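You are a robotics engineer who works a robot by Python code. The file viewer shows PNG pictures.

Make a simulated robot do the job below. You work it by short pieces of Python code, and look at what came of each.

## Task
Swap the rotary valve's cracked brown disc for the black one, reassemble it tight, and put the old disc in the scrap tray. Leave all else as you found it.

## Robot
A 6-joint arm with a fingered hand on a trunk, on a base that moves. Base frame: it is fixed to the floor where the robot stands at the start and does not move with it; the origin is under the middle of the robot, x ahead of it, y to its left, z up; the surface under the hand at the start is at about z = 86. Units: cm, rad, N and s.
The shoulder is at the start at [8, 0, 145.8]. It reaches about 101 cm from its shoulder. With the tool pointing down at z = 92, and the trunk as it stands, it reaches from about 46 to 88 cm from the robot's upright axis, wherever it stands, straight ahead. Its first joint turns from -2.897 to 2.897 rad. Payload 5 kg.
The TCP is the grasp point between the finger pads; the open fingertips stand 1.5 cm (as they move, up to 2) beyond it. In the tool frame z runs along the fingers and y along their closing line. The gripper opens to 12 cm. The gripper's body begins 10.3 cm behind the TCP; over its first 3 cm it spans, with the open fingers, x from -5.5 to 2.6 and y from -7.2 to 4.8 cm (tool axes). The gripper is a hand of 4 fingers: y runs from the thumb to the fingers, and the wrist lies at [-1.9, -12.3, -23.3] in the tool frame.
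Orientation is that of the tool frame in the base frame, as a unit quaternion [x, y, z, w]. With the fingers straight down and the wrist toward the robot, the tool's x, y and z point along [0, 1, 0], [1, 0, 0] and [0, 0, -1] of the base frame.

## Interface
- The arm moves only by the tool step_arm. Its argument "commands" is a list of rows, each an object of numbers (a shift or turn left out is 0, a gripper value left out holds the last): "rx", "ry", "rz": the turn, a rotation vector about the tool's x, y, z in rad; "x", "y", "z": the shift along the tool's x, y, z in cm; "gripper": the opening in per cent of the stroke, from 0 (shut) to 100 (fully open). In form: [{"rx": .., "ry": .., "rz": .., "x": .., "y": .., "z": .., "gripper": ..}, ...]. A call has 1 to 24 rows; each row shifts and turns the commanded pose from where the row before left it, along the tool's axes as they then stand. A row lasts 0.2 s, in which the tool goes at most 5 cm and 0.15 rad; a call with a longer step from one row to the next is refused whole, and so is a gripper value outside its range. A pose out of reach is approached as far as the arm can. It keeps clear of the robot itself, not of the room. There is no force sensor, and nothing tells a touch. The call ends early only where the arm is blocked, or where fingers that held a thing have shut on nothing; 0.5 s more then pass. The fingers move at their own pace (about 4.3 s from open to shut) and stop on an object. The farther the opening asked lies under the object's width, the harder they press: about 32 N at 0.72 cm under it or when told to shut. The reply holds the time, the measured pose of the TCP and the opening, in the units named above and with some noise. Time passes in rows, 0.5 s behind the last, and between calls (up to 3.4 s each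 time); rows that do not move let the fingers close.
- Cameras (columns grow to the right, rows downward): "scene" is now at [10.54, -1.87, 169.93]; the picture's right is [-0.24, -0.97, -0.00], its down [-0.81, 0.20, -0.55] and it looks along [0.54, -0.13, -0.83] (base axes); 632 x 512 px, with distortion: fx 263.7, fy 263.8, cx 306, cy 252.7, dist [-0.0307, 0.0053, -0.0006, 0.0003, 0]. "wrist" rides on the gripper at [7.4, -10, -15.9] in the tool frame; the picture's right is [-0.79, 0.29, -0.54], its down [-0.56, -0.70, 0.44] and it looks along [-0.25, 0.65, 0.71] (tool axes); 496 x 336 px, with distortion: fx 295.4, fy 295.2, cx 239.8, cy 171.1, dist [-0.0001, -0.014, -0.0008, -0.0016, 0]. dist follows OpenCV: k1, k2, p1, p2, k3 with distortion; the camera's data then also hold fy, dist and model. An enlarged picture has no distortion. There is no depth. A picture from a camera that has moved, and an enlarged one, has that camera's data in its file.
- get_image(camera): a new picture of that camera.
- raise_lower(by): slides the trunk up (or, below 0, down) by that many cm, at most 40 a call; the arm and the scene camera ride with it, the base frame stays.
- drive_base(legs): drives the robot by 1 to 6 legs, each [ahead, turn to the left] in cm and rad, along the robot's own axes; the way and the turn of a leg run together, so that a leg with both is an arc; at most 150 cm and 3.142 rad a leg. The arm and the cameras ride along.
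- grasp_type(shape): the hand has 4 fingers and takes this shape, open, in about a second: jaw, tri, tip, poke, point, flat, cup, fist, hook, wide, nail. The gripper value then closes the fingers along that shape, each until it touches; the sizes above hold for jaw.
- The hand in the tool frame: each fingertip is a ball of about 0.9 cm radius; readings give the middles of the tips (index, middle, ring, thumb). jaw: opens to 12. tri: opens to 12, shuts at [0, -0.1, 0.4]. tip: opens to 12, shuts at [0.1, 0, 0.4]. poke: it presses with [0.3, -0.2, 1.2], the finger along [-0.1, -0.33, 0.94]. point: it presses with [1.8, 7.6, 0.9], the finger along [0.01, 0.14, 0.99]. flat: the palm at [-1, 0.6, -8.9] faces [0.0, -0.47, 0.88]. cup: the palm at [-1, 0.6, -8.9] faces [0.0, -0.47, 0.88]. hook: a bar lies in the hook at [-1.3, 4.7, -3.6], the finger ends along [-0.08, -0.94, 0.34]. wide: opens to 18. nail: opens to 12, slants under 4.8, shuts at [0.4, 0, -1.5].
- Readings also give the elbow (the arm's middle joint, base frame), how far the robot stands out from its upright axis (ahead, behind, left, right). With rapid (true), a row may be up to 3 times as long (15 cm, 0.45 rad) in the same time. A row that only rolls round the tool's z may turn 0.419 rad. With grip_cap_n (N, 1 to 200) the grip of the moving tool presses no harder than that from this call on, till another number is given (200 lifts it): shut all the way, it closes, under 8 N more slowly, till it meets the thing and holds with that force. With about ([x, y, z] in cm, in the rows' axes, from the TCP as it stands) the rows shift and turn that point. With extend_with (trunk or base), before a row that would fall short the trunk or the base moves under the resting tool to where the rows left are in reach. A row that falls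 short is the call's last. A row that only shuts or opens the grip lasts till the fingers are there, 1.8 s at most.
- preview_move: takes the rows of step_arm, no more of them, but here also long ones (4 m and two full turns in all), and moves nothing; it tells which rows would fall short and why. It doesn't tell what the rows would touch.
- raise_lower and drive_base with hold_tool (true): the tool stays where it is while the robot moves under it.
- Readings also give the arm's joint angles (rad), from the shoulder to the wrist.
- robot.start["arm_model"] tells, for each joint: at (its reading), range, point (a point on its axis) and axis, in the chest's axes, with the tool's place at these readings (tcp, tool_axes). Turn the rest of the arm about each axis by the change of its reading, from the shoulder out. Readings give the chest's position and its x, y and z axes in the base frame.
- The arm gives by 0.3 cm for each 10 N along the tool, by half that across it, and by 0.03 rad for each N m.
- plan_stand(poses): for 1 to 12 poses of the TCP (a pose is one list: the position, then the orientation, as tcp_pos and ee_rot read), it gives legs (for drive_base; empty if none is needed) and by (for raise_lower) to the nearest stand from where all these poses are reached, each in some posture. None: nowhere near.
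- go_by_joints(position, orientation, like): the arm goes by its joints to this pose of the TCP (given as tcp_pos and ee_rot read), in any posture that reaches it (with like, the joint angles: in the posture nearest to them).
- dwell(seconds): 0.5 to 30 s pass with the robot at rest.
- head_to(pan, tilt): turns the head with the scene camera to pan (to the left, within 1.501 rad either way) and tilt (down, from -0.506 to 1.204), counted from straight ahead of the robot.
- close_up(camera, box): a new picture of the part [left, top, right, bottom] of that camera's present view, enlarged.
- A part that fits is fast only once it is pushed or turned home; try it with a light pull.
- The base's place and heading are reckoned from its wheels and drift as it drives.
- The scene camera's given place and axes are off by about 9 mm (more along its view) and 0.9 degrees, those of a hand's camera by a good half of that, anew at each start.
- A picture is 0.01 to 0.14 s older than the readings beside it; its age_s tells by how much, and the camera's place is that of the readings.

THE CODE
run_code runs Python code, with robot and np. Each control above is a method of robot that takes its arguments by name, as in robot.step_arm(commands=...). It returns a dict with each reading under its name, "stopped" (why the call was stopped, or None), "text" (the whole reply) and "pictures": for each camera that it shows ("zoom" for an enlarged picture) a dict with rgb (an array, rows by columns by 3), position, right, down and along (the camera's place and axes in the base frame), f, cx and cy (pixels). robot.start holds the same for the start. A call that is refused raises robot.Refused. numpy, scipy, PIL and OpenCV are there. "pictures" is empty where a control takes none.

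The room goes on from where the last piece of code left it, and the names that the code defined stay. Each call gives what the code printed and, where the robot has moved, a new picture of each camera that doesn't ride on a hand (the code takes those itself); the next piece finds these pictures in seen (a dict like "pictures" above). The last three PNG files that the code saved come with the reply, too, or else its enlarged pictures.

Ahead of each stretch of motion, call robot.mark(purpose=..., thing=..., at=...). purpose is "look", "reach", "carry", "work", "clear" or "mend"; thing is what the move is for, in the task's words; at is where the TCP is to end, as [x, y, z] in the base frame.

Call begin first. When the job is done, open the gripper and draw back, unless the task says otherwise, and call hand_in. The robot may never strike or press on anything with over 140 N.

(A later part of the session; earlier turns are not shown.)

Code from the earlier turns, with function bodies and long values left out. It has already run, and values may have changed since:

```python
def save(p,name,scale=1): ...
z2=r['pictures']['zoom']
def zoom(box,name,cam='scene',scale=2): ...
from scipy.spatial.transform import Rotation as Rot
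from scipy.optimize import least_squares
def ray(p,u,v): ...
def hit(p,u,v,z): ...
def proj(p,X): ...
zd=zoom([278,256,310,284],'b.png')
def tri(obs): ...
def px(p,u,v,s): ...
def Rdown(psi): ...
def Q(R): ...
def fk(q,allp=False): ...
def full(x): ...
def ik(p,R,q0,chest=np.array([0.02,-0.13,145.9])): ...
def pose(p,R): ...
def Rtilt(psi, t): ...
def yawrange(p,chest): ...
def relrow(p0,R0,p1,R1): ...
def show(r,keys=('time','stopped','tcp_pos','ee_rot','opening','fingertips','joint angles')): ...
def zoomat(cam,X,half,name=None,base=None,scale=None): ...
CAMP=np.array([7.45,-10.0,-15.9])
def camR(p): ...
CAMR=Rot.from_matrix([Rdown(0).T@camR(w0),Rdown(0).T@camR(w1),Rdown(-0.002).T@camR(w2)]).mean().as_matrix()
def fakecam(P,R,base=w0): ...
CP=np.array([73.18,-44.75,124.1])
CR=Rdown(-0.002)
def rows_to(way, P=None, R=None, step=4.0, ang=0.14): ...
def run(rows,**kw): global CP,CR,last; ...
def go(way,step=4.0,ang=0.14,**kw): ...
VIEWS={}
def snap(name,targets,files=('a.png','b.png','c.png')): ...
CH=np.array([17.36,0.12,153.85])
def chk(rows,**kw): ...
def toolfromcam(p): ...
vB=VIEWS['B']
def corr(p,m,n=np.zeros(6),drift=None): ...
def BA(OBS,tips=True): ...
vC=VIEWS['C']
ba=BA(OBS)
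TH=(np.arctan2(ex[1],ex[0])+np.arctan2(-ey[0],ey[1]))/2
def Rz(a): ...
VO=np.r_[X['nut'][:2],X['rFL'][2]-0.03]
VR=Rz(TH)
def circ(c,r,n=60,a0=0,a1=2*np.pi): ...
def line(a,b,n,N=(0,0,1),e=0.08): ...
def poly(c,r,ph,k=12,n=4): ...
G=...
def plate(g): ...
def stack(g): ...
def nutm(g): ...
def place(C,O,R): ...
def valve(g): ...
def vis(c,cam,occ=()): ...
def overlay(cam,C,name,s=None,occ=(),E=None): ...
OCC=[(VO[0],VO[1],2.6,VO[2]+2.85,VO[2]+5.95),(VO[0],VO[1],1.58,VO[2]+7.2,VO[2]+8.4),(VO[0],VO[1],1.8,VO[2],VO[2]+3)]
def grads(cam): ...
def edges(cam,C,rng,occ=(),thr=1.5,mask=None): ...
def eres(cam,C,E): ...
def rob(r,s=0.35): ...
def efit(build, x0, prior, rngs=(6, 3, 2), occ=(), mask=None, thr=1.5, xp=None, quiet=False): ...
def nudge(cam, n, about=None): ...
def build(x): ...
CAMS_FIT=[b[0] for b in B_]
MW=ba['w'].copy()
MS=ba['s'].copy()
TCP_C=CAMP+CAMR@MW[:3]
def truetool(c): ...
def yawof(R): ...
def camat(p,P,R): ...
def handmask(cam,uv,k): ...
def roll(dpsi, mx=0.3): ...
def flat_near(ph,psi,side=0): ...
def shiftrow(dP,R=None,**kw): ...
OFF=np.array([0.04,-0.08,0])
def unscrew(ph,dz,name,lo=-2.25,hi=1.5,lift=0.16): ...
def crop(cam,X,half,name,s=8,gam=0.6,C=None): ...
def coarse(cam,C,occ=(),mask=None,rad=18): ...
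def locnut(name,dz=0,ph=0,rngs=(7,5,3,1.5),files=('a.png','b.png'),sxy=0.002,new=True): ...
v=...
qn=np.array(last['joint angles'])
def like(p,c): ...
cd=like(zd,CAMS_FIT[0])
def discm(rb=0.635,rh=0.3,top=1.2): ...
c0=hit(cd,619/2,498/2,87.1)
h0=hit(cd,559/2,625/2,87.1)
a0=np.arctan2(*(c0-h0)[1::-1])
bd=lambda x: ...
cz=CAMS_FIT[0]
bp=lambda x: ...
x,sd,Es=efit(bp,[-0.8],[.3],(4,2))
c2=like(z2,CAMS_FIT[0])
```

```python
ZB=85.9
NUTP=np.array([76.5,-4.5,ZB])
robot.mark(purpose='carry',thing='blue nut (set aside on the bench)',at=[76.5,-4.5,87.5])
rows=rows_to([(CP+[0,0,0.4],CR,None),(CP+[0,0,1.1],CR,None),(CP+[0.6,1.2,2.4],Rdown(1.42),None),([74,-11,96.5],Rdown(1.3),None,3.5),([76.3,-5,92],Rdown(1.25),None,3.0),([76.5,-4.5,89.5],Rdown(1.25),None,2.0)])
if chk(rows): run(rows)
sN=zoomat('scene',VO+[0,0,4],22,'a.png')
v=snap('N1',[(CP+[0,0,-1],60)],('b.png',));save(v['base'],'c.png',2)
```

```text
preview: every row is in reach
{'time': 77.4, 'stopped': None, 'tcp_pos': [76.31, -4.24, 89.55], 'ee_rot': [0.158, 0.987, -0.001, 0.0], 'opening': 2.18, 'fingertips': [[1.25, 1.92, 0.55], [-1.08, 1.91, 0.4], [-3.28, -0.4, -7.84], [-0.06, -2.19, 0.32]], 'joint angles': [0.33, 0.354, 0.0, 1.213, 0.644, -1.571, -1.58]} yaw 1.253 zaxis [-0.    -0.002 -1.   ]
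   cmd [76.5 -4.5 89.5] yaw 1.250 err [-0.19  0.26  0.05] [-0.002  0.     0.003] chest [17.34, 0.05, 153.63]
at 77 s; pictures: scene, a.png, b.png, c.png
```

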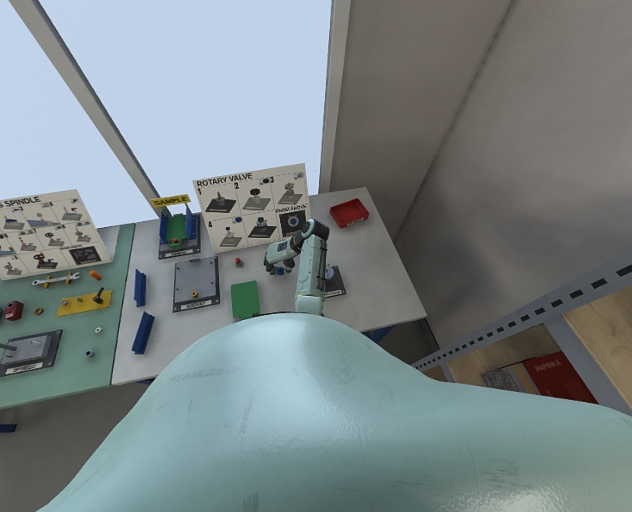

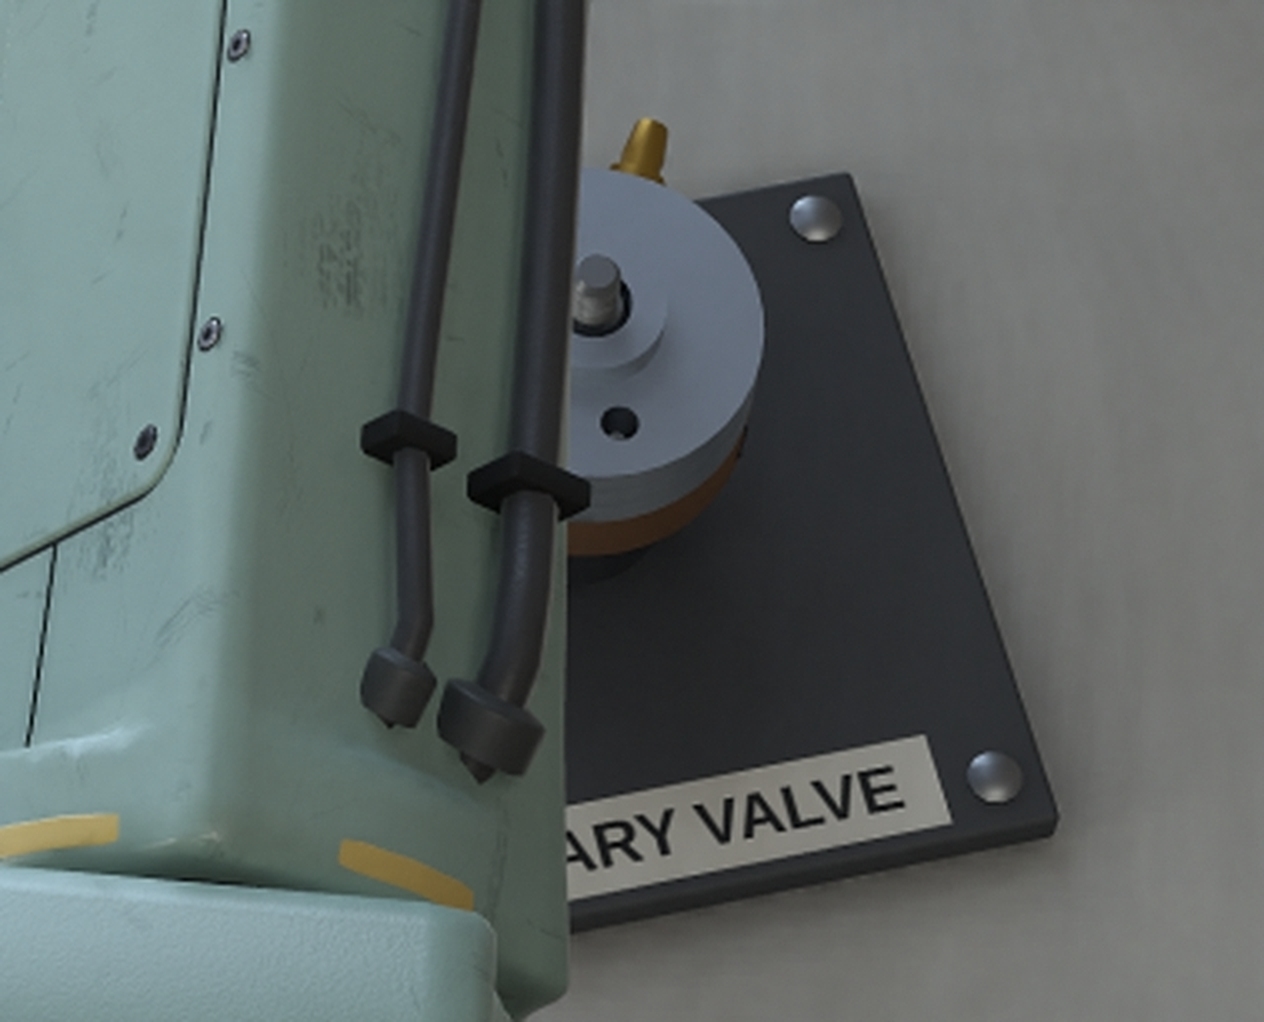

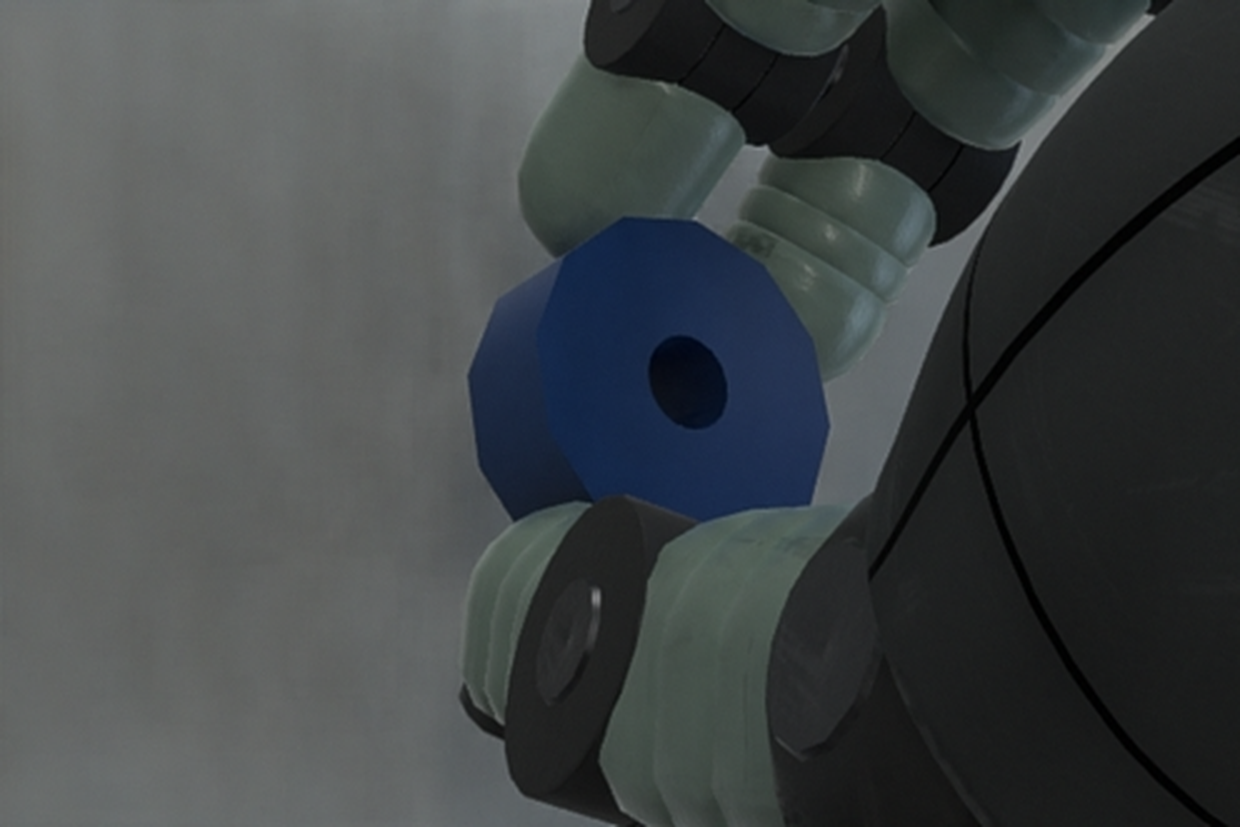

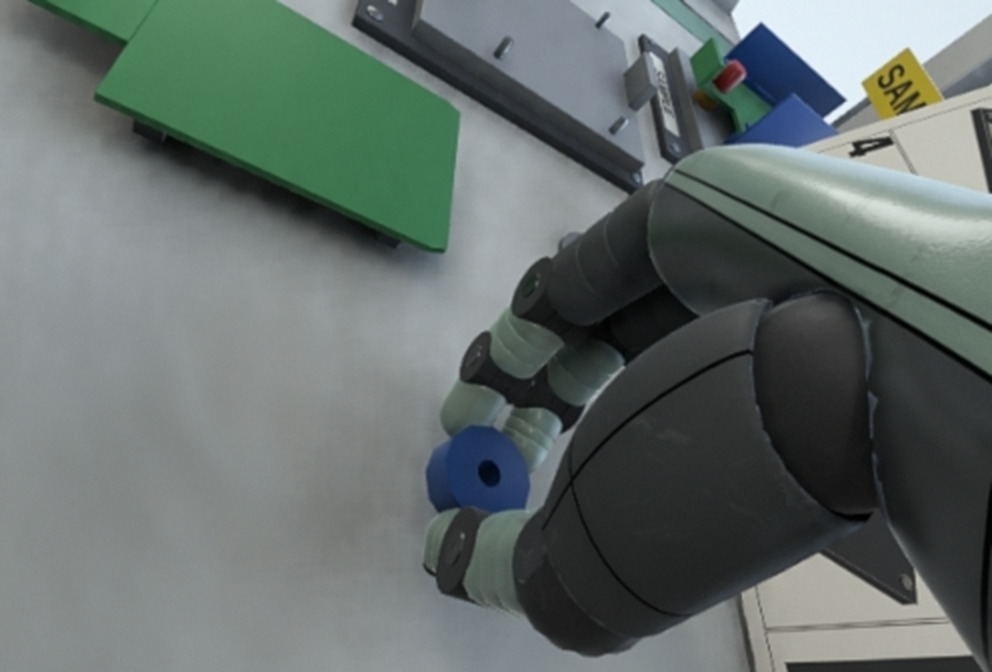

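```python
S=dict(zb=6.6,rb=1.2,bore=0.64,zt=7.8,rt=0.33)
def bossm(s): return dict(btop=circ([0,0,s['zb']],s['rb'],40)+('all',),bbot=circ([0,0,G['zc']],s['rb'],40)+('front',),bore=circ([0,0,s['zb']],s['bore'],24)+('all',))
def studm(s): return dict(stud=circ([0,0,s['zt']],s['rt'],20)+('all',))
c=corr(sN,MS);ks=list(S)
def b1(x):
    s=dict(zip(ks,x[6:]));return [(nudge(c,x[:6]),place({**plate(G),**stack(G),**bossm(s),**studm(s)},VO,VR))]
xp=np.r_[np.zeros(6),list(S.values())];x0=xp.copy();mk=lambda cam,uv,k:uv[:,0]>292
x0[:3]=-coarse(*b1(xp)[0],[OCC[0]],mk)
x,sd,Es=efit(b1,x0,[.15]*3+[.003]*3+[.3]*5,(5,3,2),[OCC[0]],mk,0.5,xp);print(x,sd)
overlay(*b1(x)[0],'a.png',occ=[OCC[0]],E=Es[0])
zoomat('scene',CP+[0,0,-1],20,'b.png');
c=corr(v['base'],MW)
for z in (86.5,87.5,88): print(hit(c,95/2,97/2,z),hit(c,442/2,250/2,z),hit(c2,597/2,638/2,z),hit(c2,582/2,524/2,z))
```

```text
edges [(212, 0.1)]
[-0.025 -0.002  0.033  0.    -0.001  0.     6.619  1.203  0.638  7.629  0.299] [0.016 0.009 0.035 0.001 0.001 0.001 0.011 0.004 0.005 0.012 0.005]
[62.204  6.886 86.5  ] [75.894  6.813 86.5  ] [63.398  6.197 86.5  ] [76.458  5.917 86.5  ]
[62.465  5.882 87.5  ] [75.382  5.813 87.5  ] [62.761  6.112 87.5  ] [75.666  5.836 87.5  ]
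[62.595  5.38  88.   ] [75.127  5.313 88.   ] [62.442  6.07  88.   ] [75.27   5.795 88.   ]
at 77 s; pictures: a.png, b.png
```

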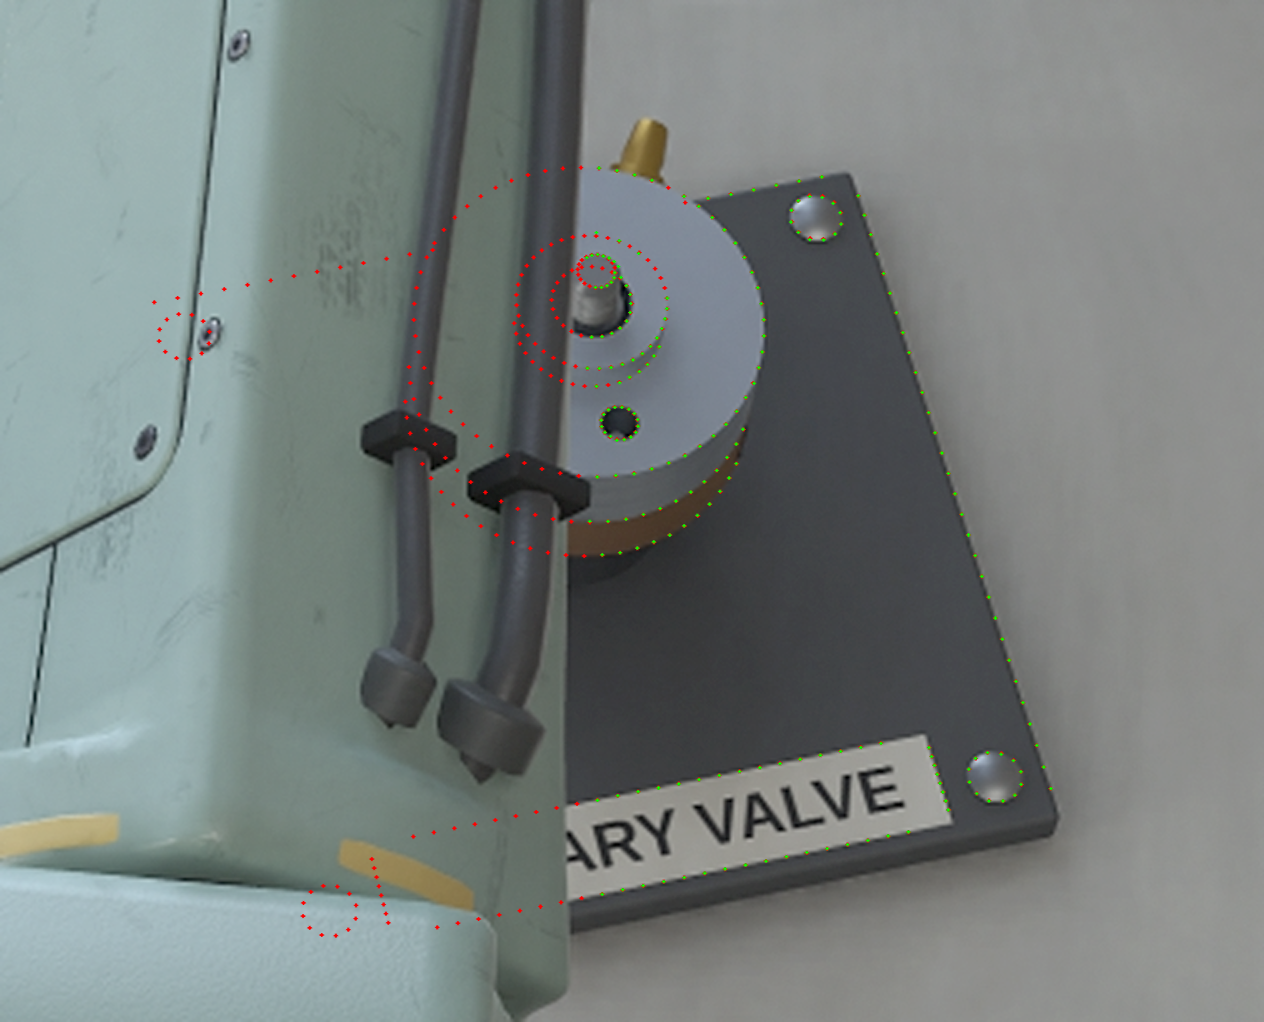

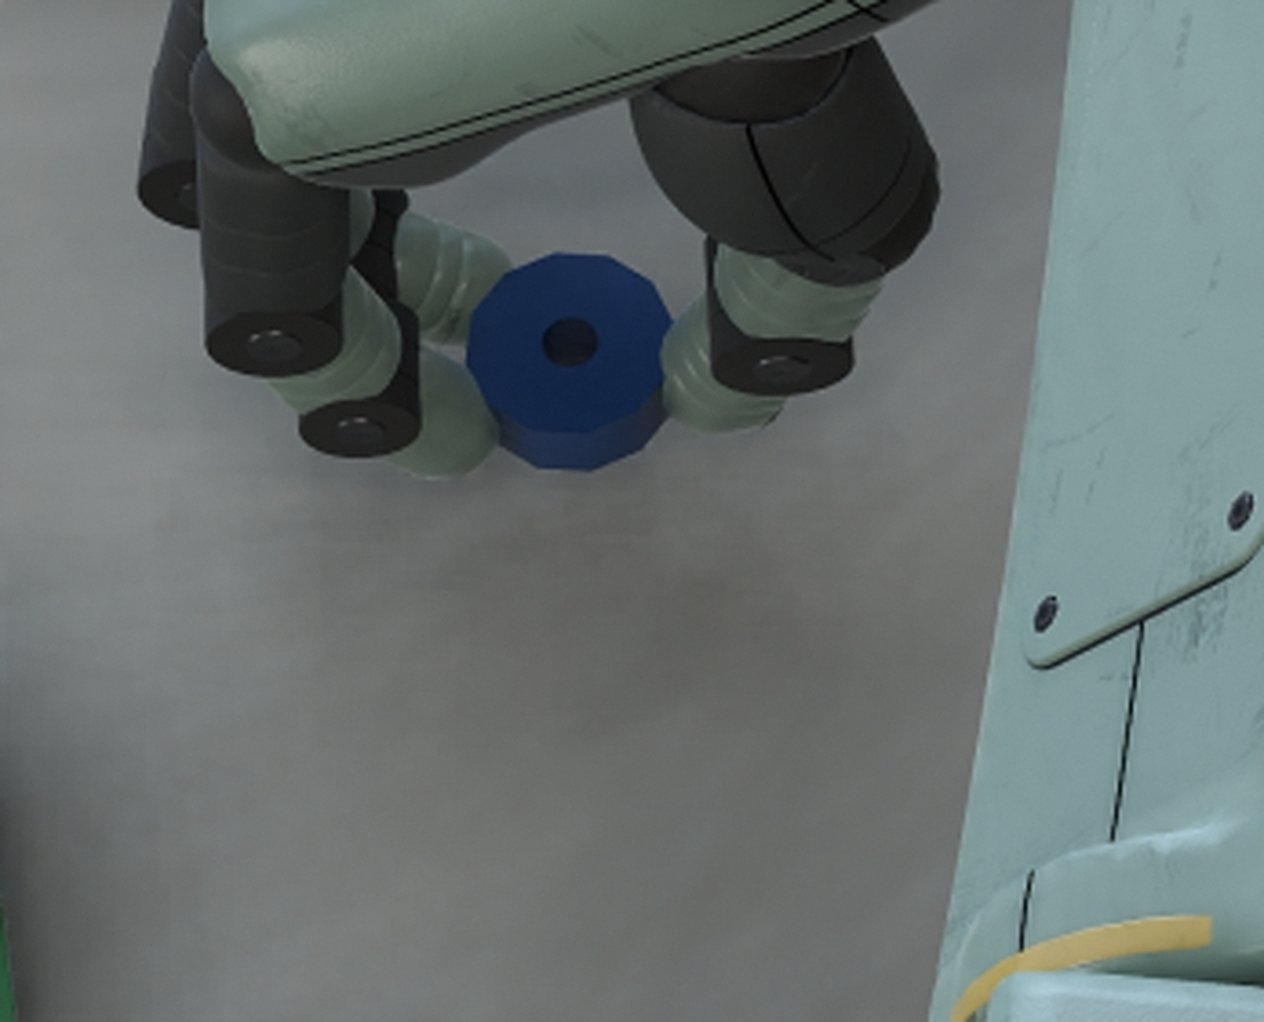

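```python
S.update(zb=6.62,rb=1.203,bore=0.638,zt=7.63,rt=0.30)
go([(CP+[0,0,-1.5],CR,None,0.8),(np.r_[CP[:2],87.44],CR,None,0.3)])
robot.mark(purpose='clear',thing='blue nut',at=[76.5,-4.5,90.5])
run([dict(gripper=42)]+rows_to([(CP+[0,0,3],CR,50,1.6)]))
vN2=snap('N2',[(NUTP+[0,0,1],45)],('a.png',));sN2=zoomat('scene',NUTP,20)
robot.mark(purpose='reach',thing='silver cap of the rotary valve',at=[70.3,-20.4,92.3])
rows=rows_to([([75.5,-7,94.5],Rdown(1.28),62,3.5),([73.5,-12,97.2],Rdown(1.32),62,3.5),([70.8,-19.2,97.2],Rdown(1.4),62,3),(VO+OFF+[0,-0.05,9.3],Rdown(1.45),62,1.0)])
if chk(rows): run(rows)
v=snap('K0',[(VO+[-1,0,2],85),(VO+[0,0,6],50)],('b.png','c.png'))
```

```text
{'time': 78.5, 'stopped': None, 'tcp_pos': [76.54, -4.28, 87.54], 'ee_rot': [0.158, 0.987, -0.001, 0.0], 'opening': 2.2, 'fingertips': [[1.25, 1.92, 0.55], [-1.08, 1.91, 0.4], [-3.28, -0.4, -7.84], [0.11, -2.24, 0.46]], 'joint angles': [0.33, 0.368, 0.0, 1.129, 0.646, -1.517, -1.621]} yaw 1.253 zaxis [-0.    -0.002 -1.   ]
   cmd [76.5  -4.5  87.44] yaw 1.250 err [0.04 0.22 0.1 ] [-0.002  0.     0.003] chest [17.42, -0.07, 153.89]
{'time': 80.6, 'stopped': None, 'tcp_pos': [76.36, -4.34, 90.44], 'ee_rot': [0.158, 0.987, -0.001, 0.001], 'opening': 6.06, 'fingertips': [[1.04, 3.89, 0.48], [-1.19, 3.9, 0.37], [-3.32, -0.78, -6.63], [0.02, -4.01, 0.3]], 'joint angles': [0.332, 0.349, 0.0, 1.248, 0.644, -1.593, -1.564]} yaw 1.253 zaxis [ 0.002 -0.002 -1.   ]
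   cmd [76.5  -4.5  90.44] yaw 1.250 err [-0.14  0.16  0.  ] [-0.002 -0.002  0.003] chest [17.41, 0.13, 153.72]
preview: every row is in reach
{'time': 83.0, 'stopped': None, 'tcp_pos': [70.26, -20.37, 96.08], 'ee_rot': [0.061, 0.998, -0.001, -0.001], 'opening': 7.21, 'fingertips': [[1.11, 4.5, 0.51], [-1.06, 4.58, 0.36], [-3.32, -0.78, -6.63], [0.01, -4.73, 0.28]], 'joint angles': [0.628, 0.466, 0.0, 1.227, 0.604, -1.967, -1.915]} yaw 1.449 zaxis [-0.002 -0.002 -1.   ]
   cmd [ 70.36  -20.467  96.008] yaw 1.450 err [-0.1    0.097  0.072] [-0.002  0.002 -0.001] chest [17.4, 0.13, 153.72]
at 83 s; pictures: scene, a.png, b.png, c.png
```

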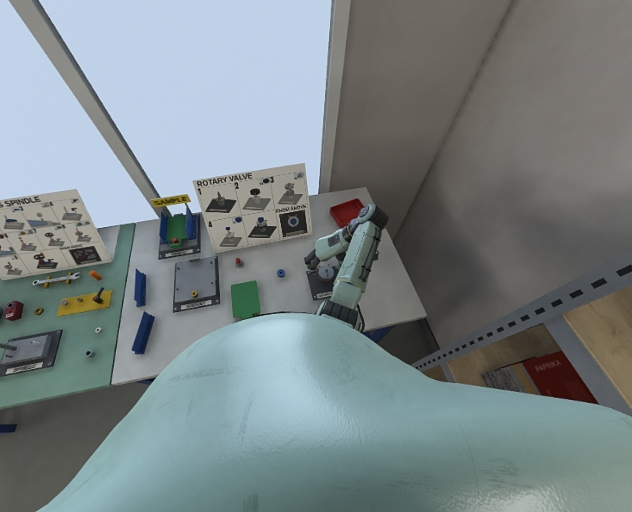

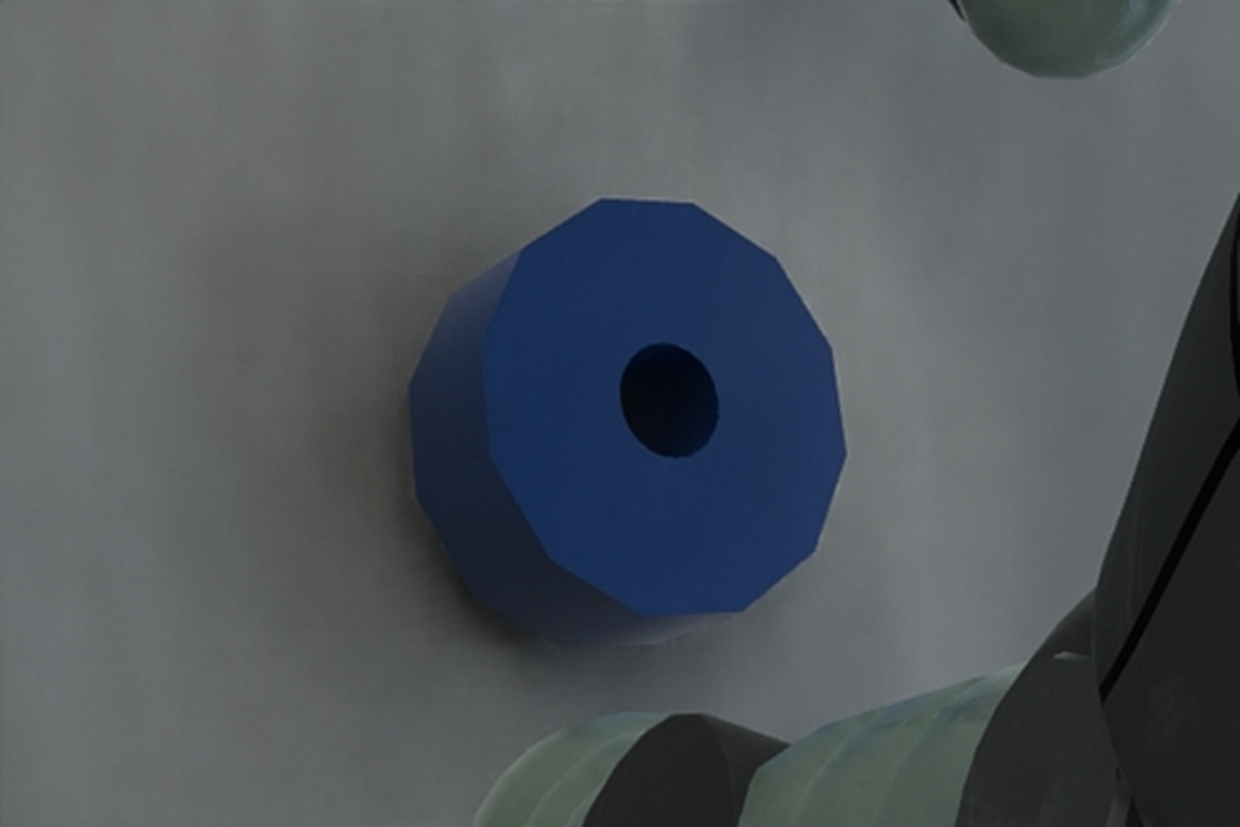

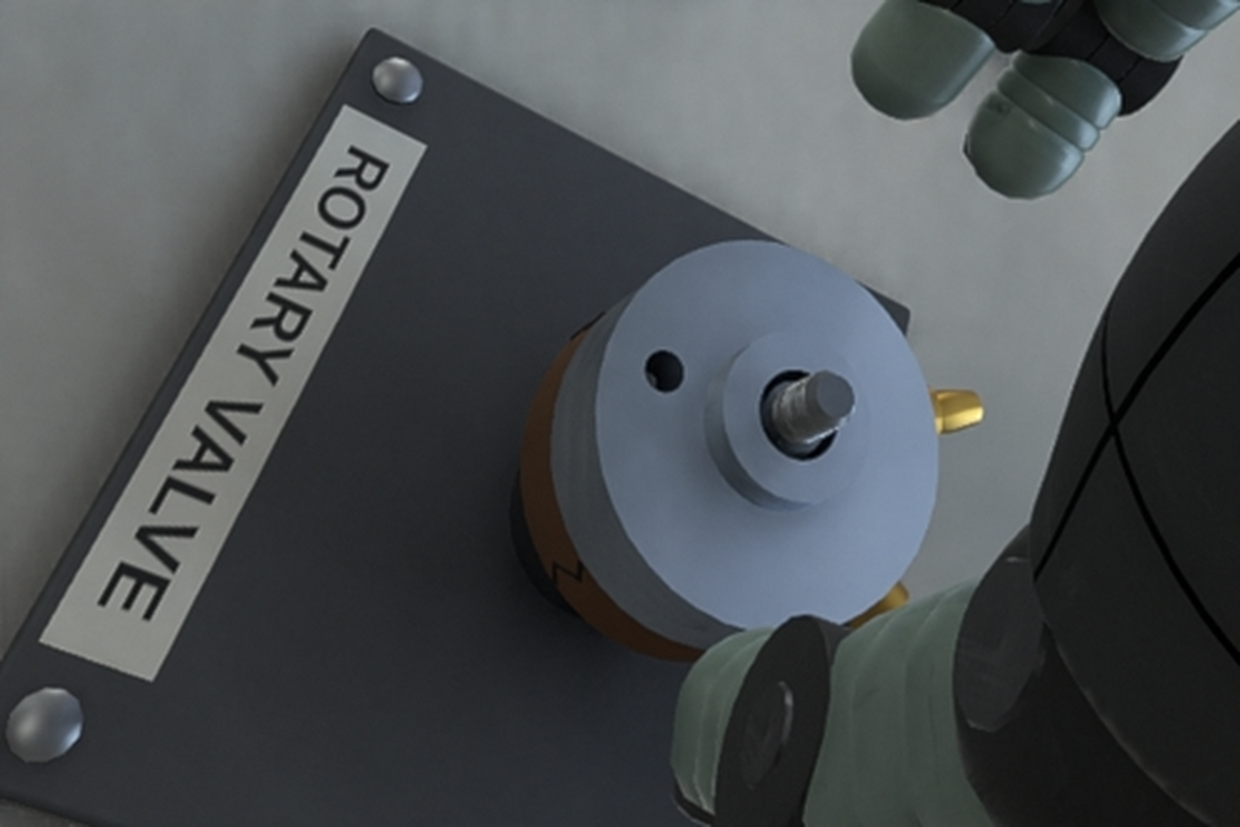

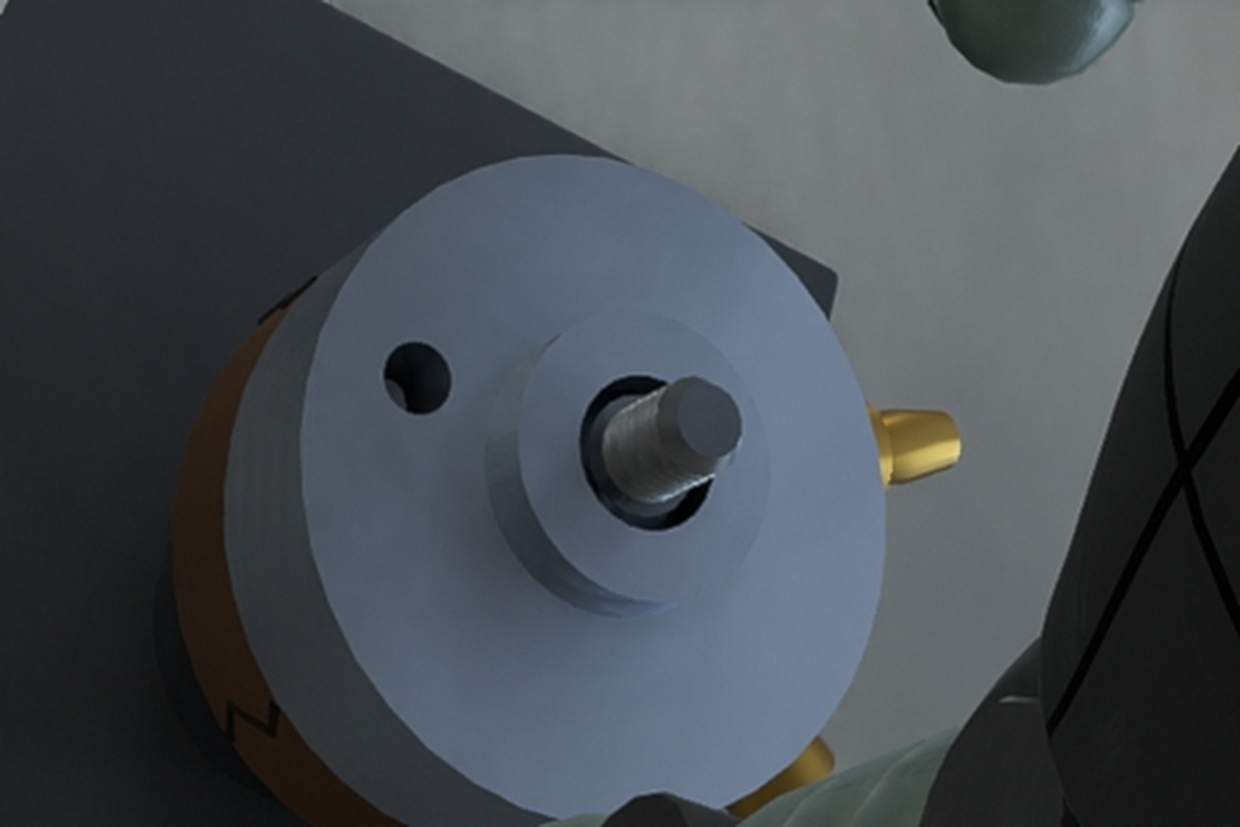

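```python
MOD=dict(
 cap=(dict(ctop=circ([0,0,1.605],2.804,80)+('all',),cbot=circ([0,0,0],2.804,80)+('front',),chole=circ([-1.9,0,1.605],.293,20)+('all',),btop=circ([0,0,2.207],1.203,40)+('all',),bbot=circ([0,0,1.605],1.203,40)+('front',),cbore=circ([0,0,2.207],.638,30)+('all',)),[(2.75,0,1.6),(1.15,1.6,2.2)]),
 disc=(dict(top=circ([0,0,1.203],2.804,80)+('all',),bot=circ([0,0,0],2.804,80)+('front',),bore=circ([0,0,1.203],.639,30)+('all',),dhole=circ([-1.9,0,1.203],.294,20)+('all',)),[(2.75,0,1.2)]),
 nut=(dict(nuttop=poly([0,0,1.804],1.604,0)+('all',),nutbot=poly([0,0,0.6],1.604,0)+('front',),nuthole=circ([0,0,1.804],.423,24)+('all',)),[(1.53,.6,1.8),(1.15,0,.6)]))
def fixedm(): return {**plate(G),**studm(S)}
FOCC=[(0,0,1.8,0,2.4),(0,0,2.35,2.4,3.2),(0,0,.55,3.2,6.3),(0,0,.36,6.3,7.5)]
def fitall(name,parts,new=True,files=('a.png','b.png','c.png'),scene=True,rngs=(7,4,2.5,1.5),thr=0.7,at=None,fixed=True,half=62):
    # parts: (kind, pos(base), R(base), sd_pos(3), sd_rot(3), held)
    if new:
        at=parts[0][1]+[0,0,.8] if at is None else at
        v=snap(name,[(VO+[-1,0,2] if fixed else at,90),(at,half)],())
        v['s']=zoomat('scene',VO+[-1,0,3.5] if fixed else at,24) if scene else None
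    v=VIEWS[name];cs=[corr(p,MW) for p in v['z']];sc=corr(v['s'],MS) if scene else None
    F=place(fixedm(),VO,VR) if fixed else {}
    def poses(x): return [(np.array(p[1])+x[12+6*i:15+6*i],Rot.from_rotvec(x[15+6*i:18+6*i]).as_matrix()@p[2]) for i,p in enumerate(parts)]
    def pc(x,sel=None):
        C={}
        for i,(p,(O,R)) in enumerate(zip(parts,poses(x))):
            if sel is None or i==sel: C.update({k+str(i):c for k,c in place(MOD[p[0]][0],O,R).items()})
        return C
    def build(x):
        C={**F,**pc(x)}
        return [(nudge(c,x[:6]),C) for c in cs]+([(nudge(sc,x[6:12]),C)] if scene else [])
    def occ(x):
        o=[(VO[0],VO[1],r,VO[2]+a,VO[2]+b) for _,_,r,a,b in FOCC]
        for p,(O,R) in zip(parts,poses(x)): o+=[(O[0],O[1],r,O[2]+a,O[2]+b) for r,a,b in MOD[p[0]][1]]
        return o
    xp=np.zeros(12+6*len(parts));x0=xp.copy()
    if fixed:
        x0[:3]=-coarse(cs[0],F,occ(xp),handmask)
        if scene: x0[6:9]=-coarse(sc,F,occ(xp),handmask)
    for i,p in enumerate(parts):
        if max(p[3])>0.1:
            d=coarse(build(x0)[0][0],pc(x0,i),(),handmask,22);x0[12+6*i:15+6*i]=d
            if not fixed and scene and i==0: x0[6:9]=-coarse(sc,pc(x0,i),(),handmask,22)
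    pr=np.r_[[.15]*3+[.004]*3+[.15]*3+[.003]*3,np.concatenate([np.r_[p[3],p[4]] for p in parts]) if parts else []]
    if scene and parts and max(parts[0][3])>0.1 and fixed:
        x0,_,_=efit(lambda x:build(x)[:2],x0,pr,rngs[:3],occ,handmask,thr,xp,True);rngs=(4,2.5,1.5)
    x,sd,Es=efit(build,x0,pr,rngs,occ,handmask,thr,xp);B=build(x)
    for b,E,f in zip(B,Es,files):
        if f: overlay(*b,f,occ=occ(x),E=E)
    P,R=truetool(B[0][0]);v.update(P=P,R=R,cams=[b[0] for b in B],poses=poses(x),Es=Es)
    print(name,'nudge',x[:6],'tool-VO',P-VO,'tool-cmd',P-v['CP'],'rot',Rot.from_matrix(R@v['CR'].T).as_rotvec())
    for i,(p,(O,Rp)) in enumerate(zip(parts,v['poses'])):
        print('  ',p[0],'-VO',O-VO,'axis',Rp[:2,2],'yaw-TH %.3f'%(np.arctan2(Rp[1,0],Rp[0,0])-TH),'| in tool',R.T@(O-P),'ax',(R.T@Rp[:,2])[:2],'sd',sd[12+6*i:18+6*i])
    return v
seat=lambda k,z:(k,VO+[0,0,z],VR,[.05,.05,.005],[.001,.001,.03])
v=fitall('K0',[seat('cap',4.411),seat('disc',3.205)])
```

```text
edges [(380, 0.14), (310, 0.15), (391, 0.1)]
K0 nudge [-0.008  0.211  0.071  0.001 -0.003 -0.   ] tool-VO [-0.016  0.252  9.318] tool-cmd [-0.056  0.382  0.018] rot [-0.002 -0.001 -0.001]
   cap -VO [0.007 0.004 4.414] axis [0. 0.] yaw-TH 0.003 | in tool [-0.047 -0.235  4.905] ax [-0.001 -0.001] sd [0.003 0.003 0.004 0.001 0.001 0.001]
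   disc -VO [0.011 0.006 3.203] axis [-0. -0.] yaw-TH 0.000 | in tool [-0.05  -0.231  6.116] ax [-0.001 -0.002] sd [0.003 0.003 0.004 0.001 0.001 0.03 ]
at 83 s; pictures: a.png, b.png, c.png
```

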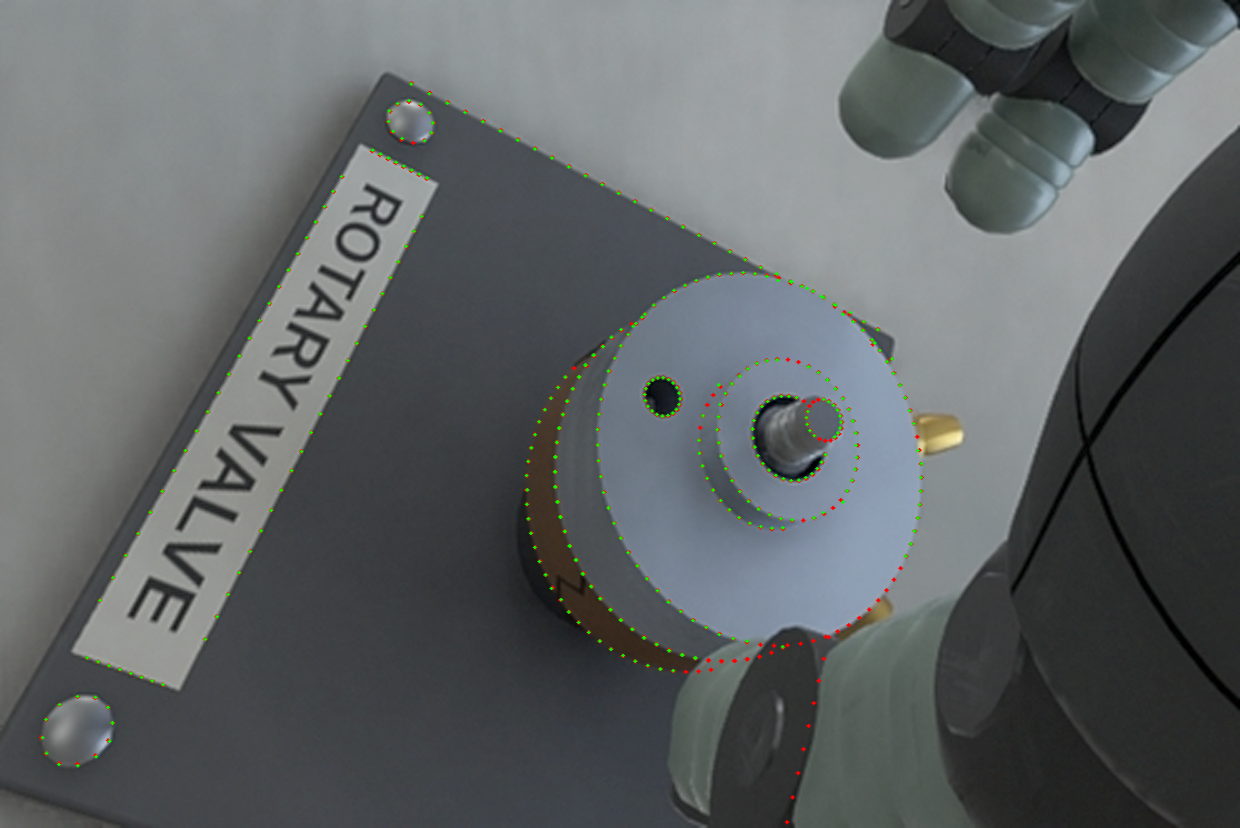

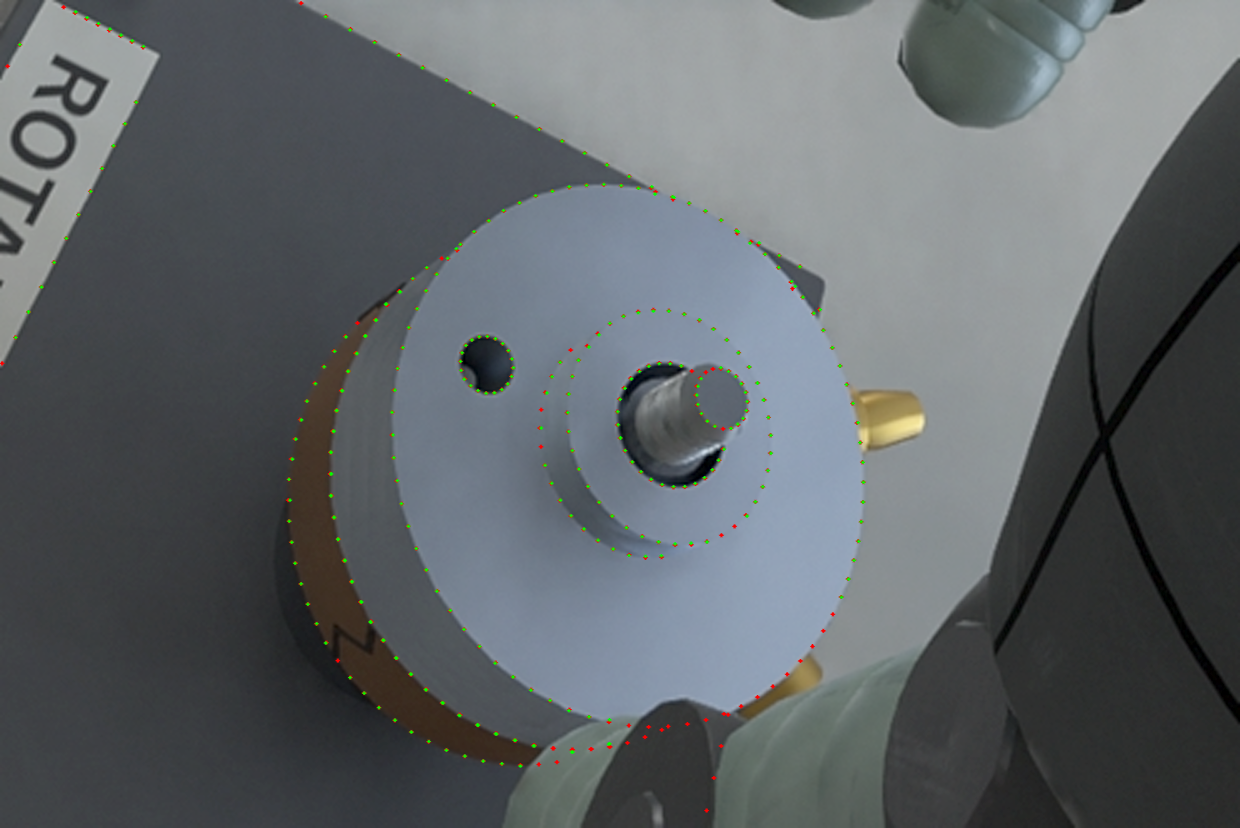

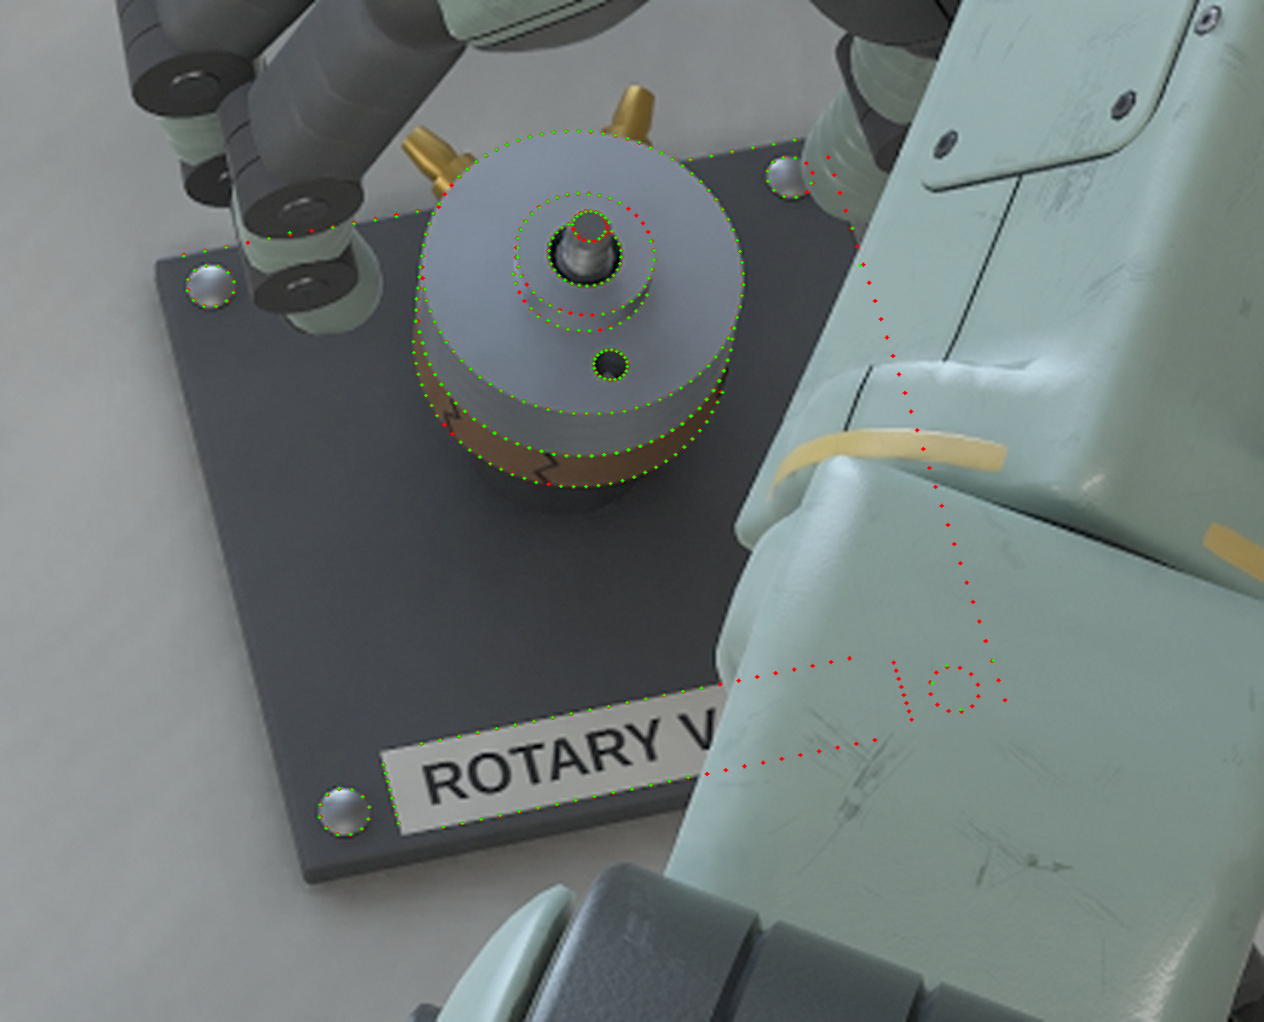

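```python
VV=[v for v in VIEWS.values() if 'cams' in v]
pairs=[(v['z'][0],v['cams'][0]) for v in VV]+[(vB['z'][0],CAMS_FIT[5]),(vC['z'][0],CAMS_FIT[6])]
Pb,Rb=toolfromcam(vB['base']);T_=Pb+np.array(vB['r']['fingertips'])[:2]@Rb.T
def f(x):
    res=[(x[:6]-ba['w'])/np.r_[[.2]*3,[.005]*3],x[6:]/.15]
    for p,c in pairs:
        a=corr(p,x[:6]);res+=[(a['position']+x[6:]-c['position'])/.08,Rot.from_matrix(camR(a)@camR(c).T).as_rotvec()/.002]
    res.append((((proj(corr(vB['z'][2],x[:6]),T_)+.5)*2.5-.5-[[502,347],[787,543]])/12).ravel())
    return np.concatenate(res)
s=least_squares(f,np.r_[MW,0,0,0]);print(s.x,MW,2*s.cost,len(s.fun),s.fun[-4:])
MW=s.x[:6].copy();old=TCP_C.copy();TCP_C=CAMP+CAMR@MW[:3];TCR_C=CAMR@Rot.from_rotvec(MW[3:]).as_matrix();print(TCP_C-old)
P,R=truetool(v['cams'][0]);print(P-VO,P-CP)
P7,R7=truetool(VIEWS['U7b']['cams'][0]);print('free nut in tool',R7.T@(VO+[0,0,7.82+.695]-P7))
```

```text
[-0.262  0.186  1.521  0.007  0.008  0.006 -0.056  0.095  0.076] [-0.151  0.242  1.36   0.006  0.005  0.007] 80.03311820384044 127 [0.257 1.69  0.996 1.543]
[0.078 0.111 0.15 ]
[0.006 0.11  9.433] [-0.034  0.24   0.133]
free nut in tool [0.059 0.009 0.512]
at 83 s; pictures: none, as the robot has not moved
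```

```python
Xf,e=tri([px(v['cams'][2],331,283,2),px(v['cams'][0],890,106,2.5)]);print(R.T@(Xf-P),e)
tgt=VO+[0.03,-0.22,5.6]
run(rows_to([(tgt,CR,62,1.3)])+[dict(gripper=0)],grip_cap_n=14)
v=fitall('K1',[('cap',VO+[0,0,4.411],VR,[.05,.05,.05],[.01,.01,.03]),seat('disc',3.205)])
```

```text
[1.192 4.604 0.664] [0.01, 0.01]
{'time': 85.9, 'stopped': None, 'tcp_pos': [70.31, -20.27, 92.36], 'ee_rot': [0.062, 0.998, -0.001, -0.001], 'opening': 4.74, 'fingertips': [[1.15, 3.24, 0.47], [-1.05, 3.27, 0.5], [-3.33, -0.8, -7.29], [-0.01, -3.53, 0.44]], 'joint angles': [0.63, 0.473, 0.0, 1.108, 0.581, -1.874, -1.981]} yaw 1.447 zaxis [-0.002 -0.002 -1.   ]
   cmd [ 70.35  -20.557  92.308] yaw 1.450 err [-0.04   0.287  0.052] [-0.002  0.002 -0.003] chest [17.41, 0.14, 153.72]
edges [(312, 0.12), (240, 0.15), (347, 0.11)]
K1 nudge [ 0.023  0.147  0.106  0.    -0.002  0.002] tool-VO [0.042 0.019 5.793] tool-cmd [0.012 0.239 0.193] rot [-0.003  0.001 -0.001]
   cap -VO [-0.     0.026  4.422] axis [-0.001 -0.   ] yaw-TH -0.000 | in tool [0.042 0.006 1.371] ax [ 0.001 -0.003] sd [0.003 0.003 0.005 0.001 0.001 0.001]
   disc -VO [0.006 0.016 3.205] axis [-0.     0.001] yaw-TH 0.000 | in tool [0.034 0.001 2.588] ax [ 0.001 -0.002] sd [0.003 0.004 0.004 0.001 0.001 0.03 ]
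at 86 s; pictures: scene, a.png, b.png, c.png
```

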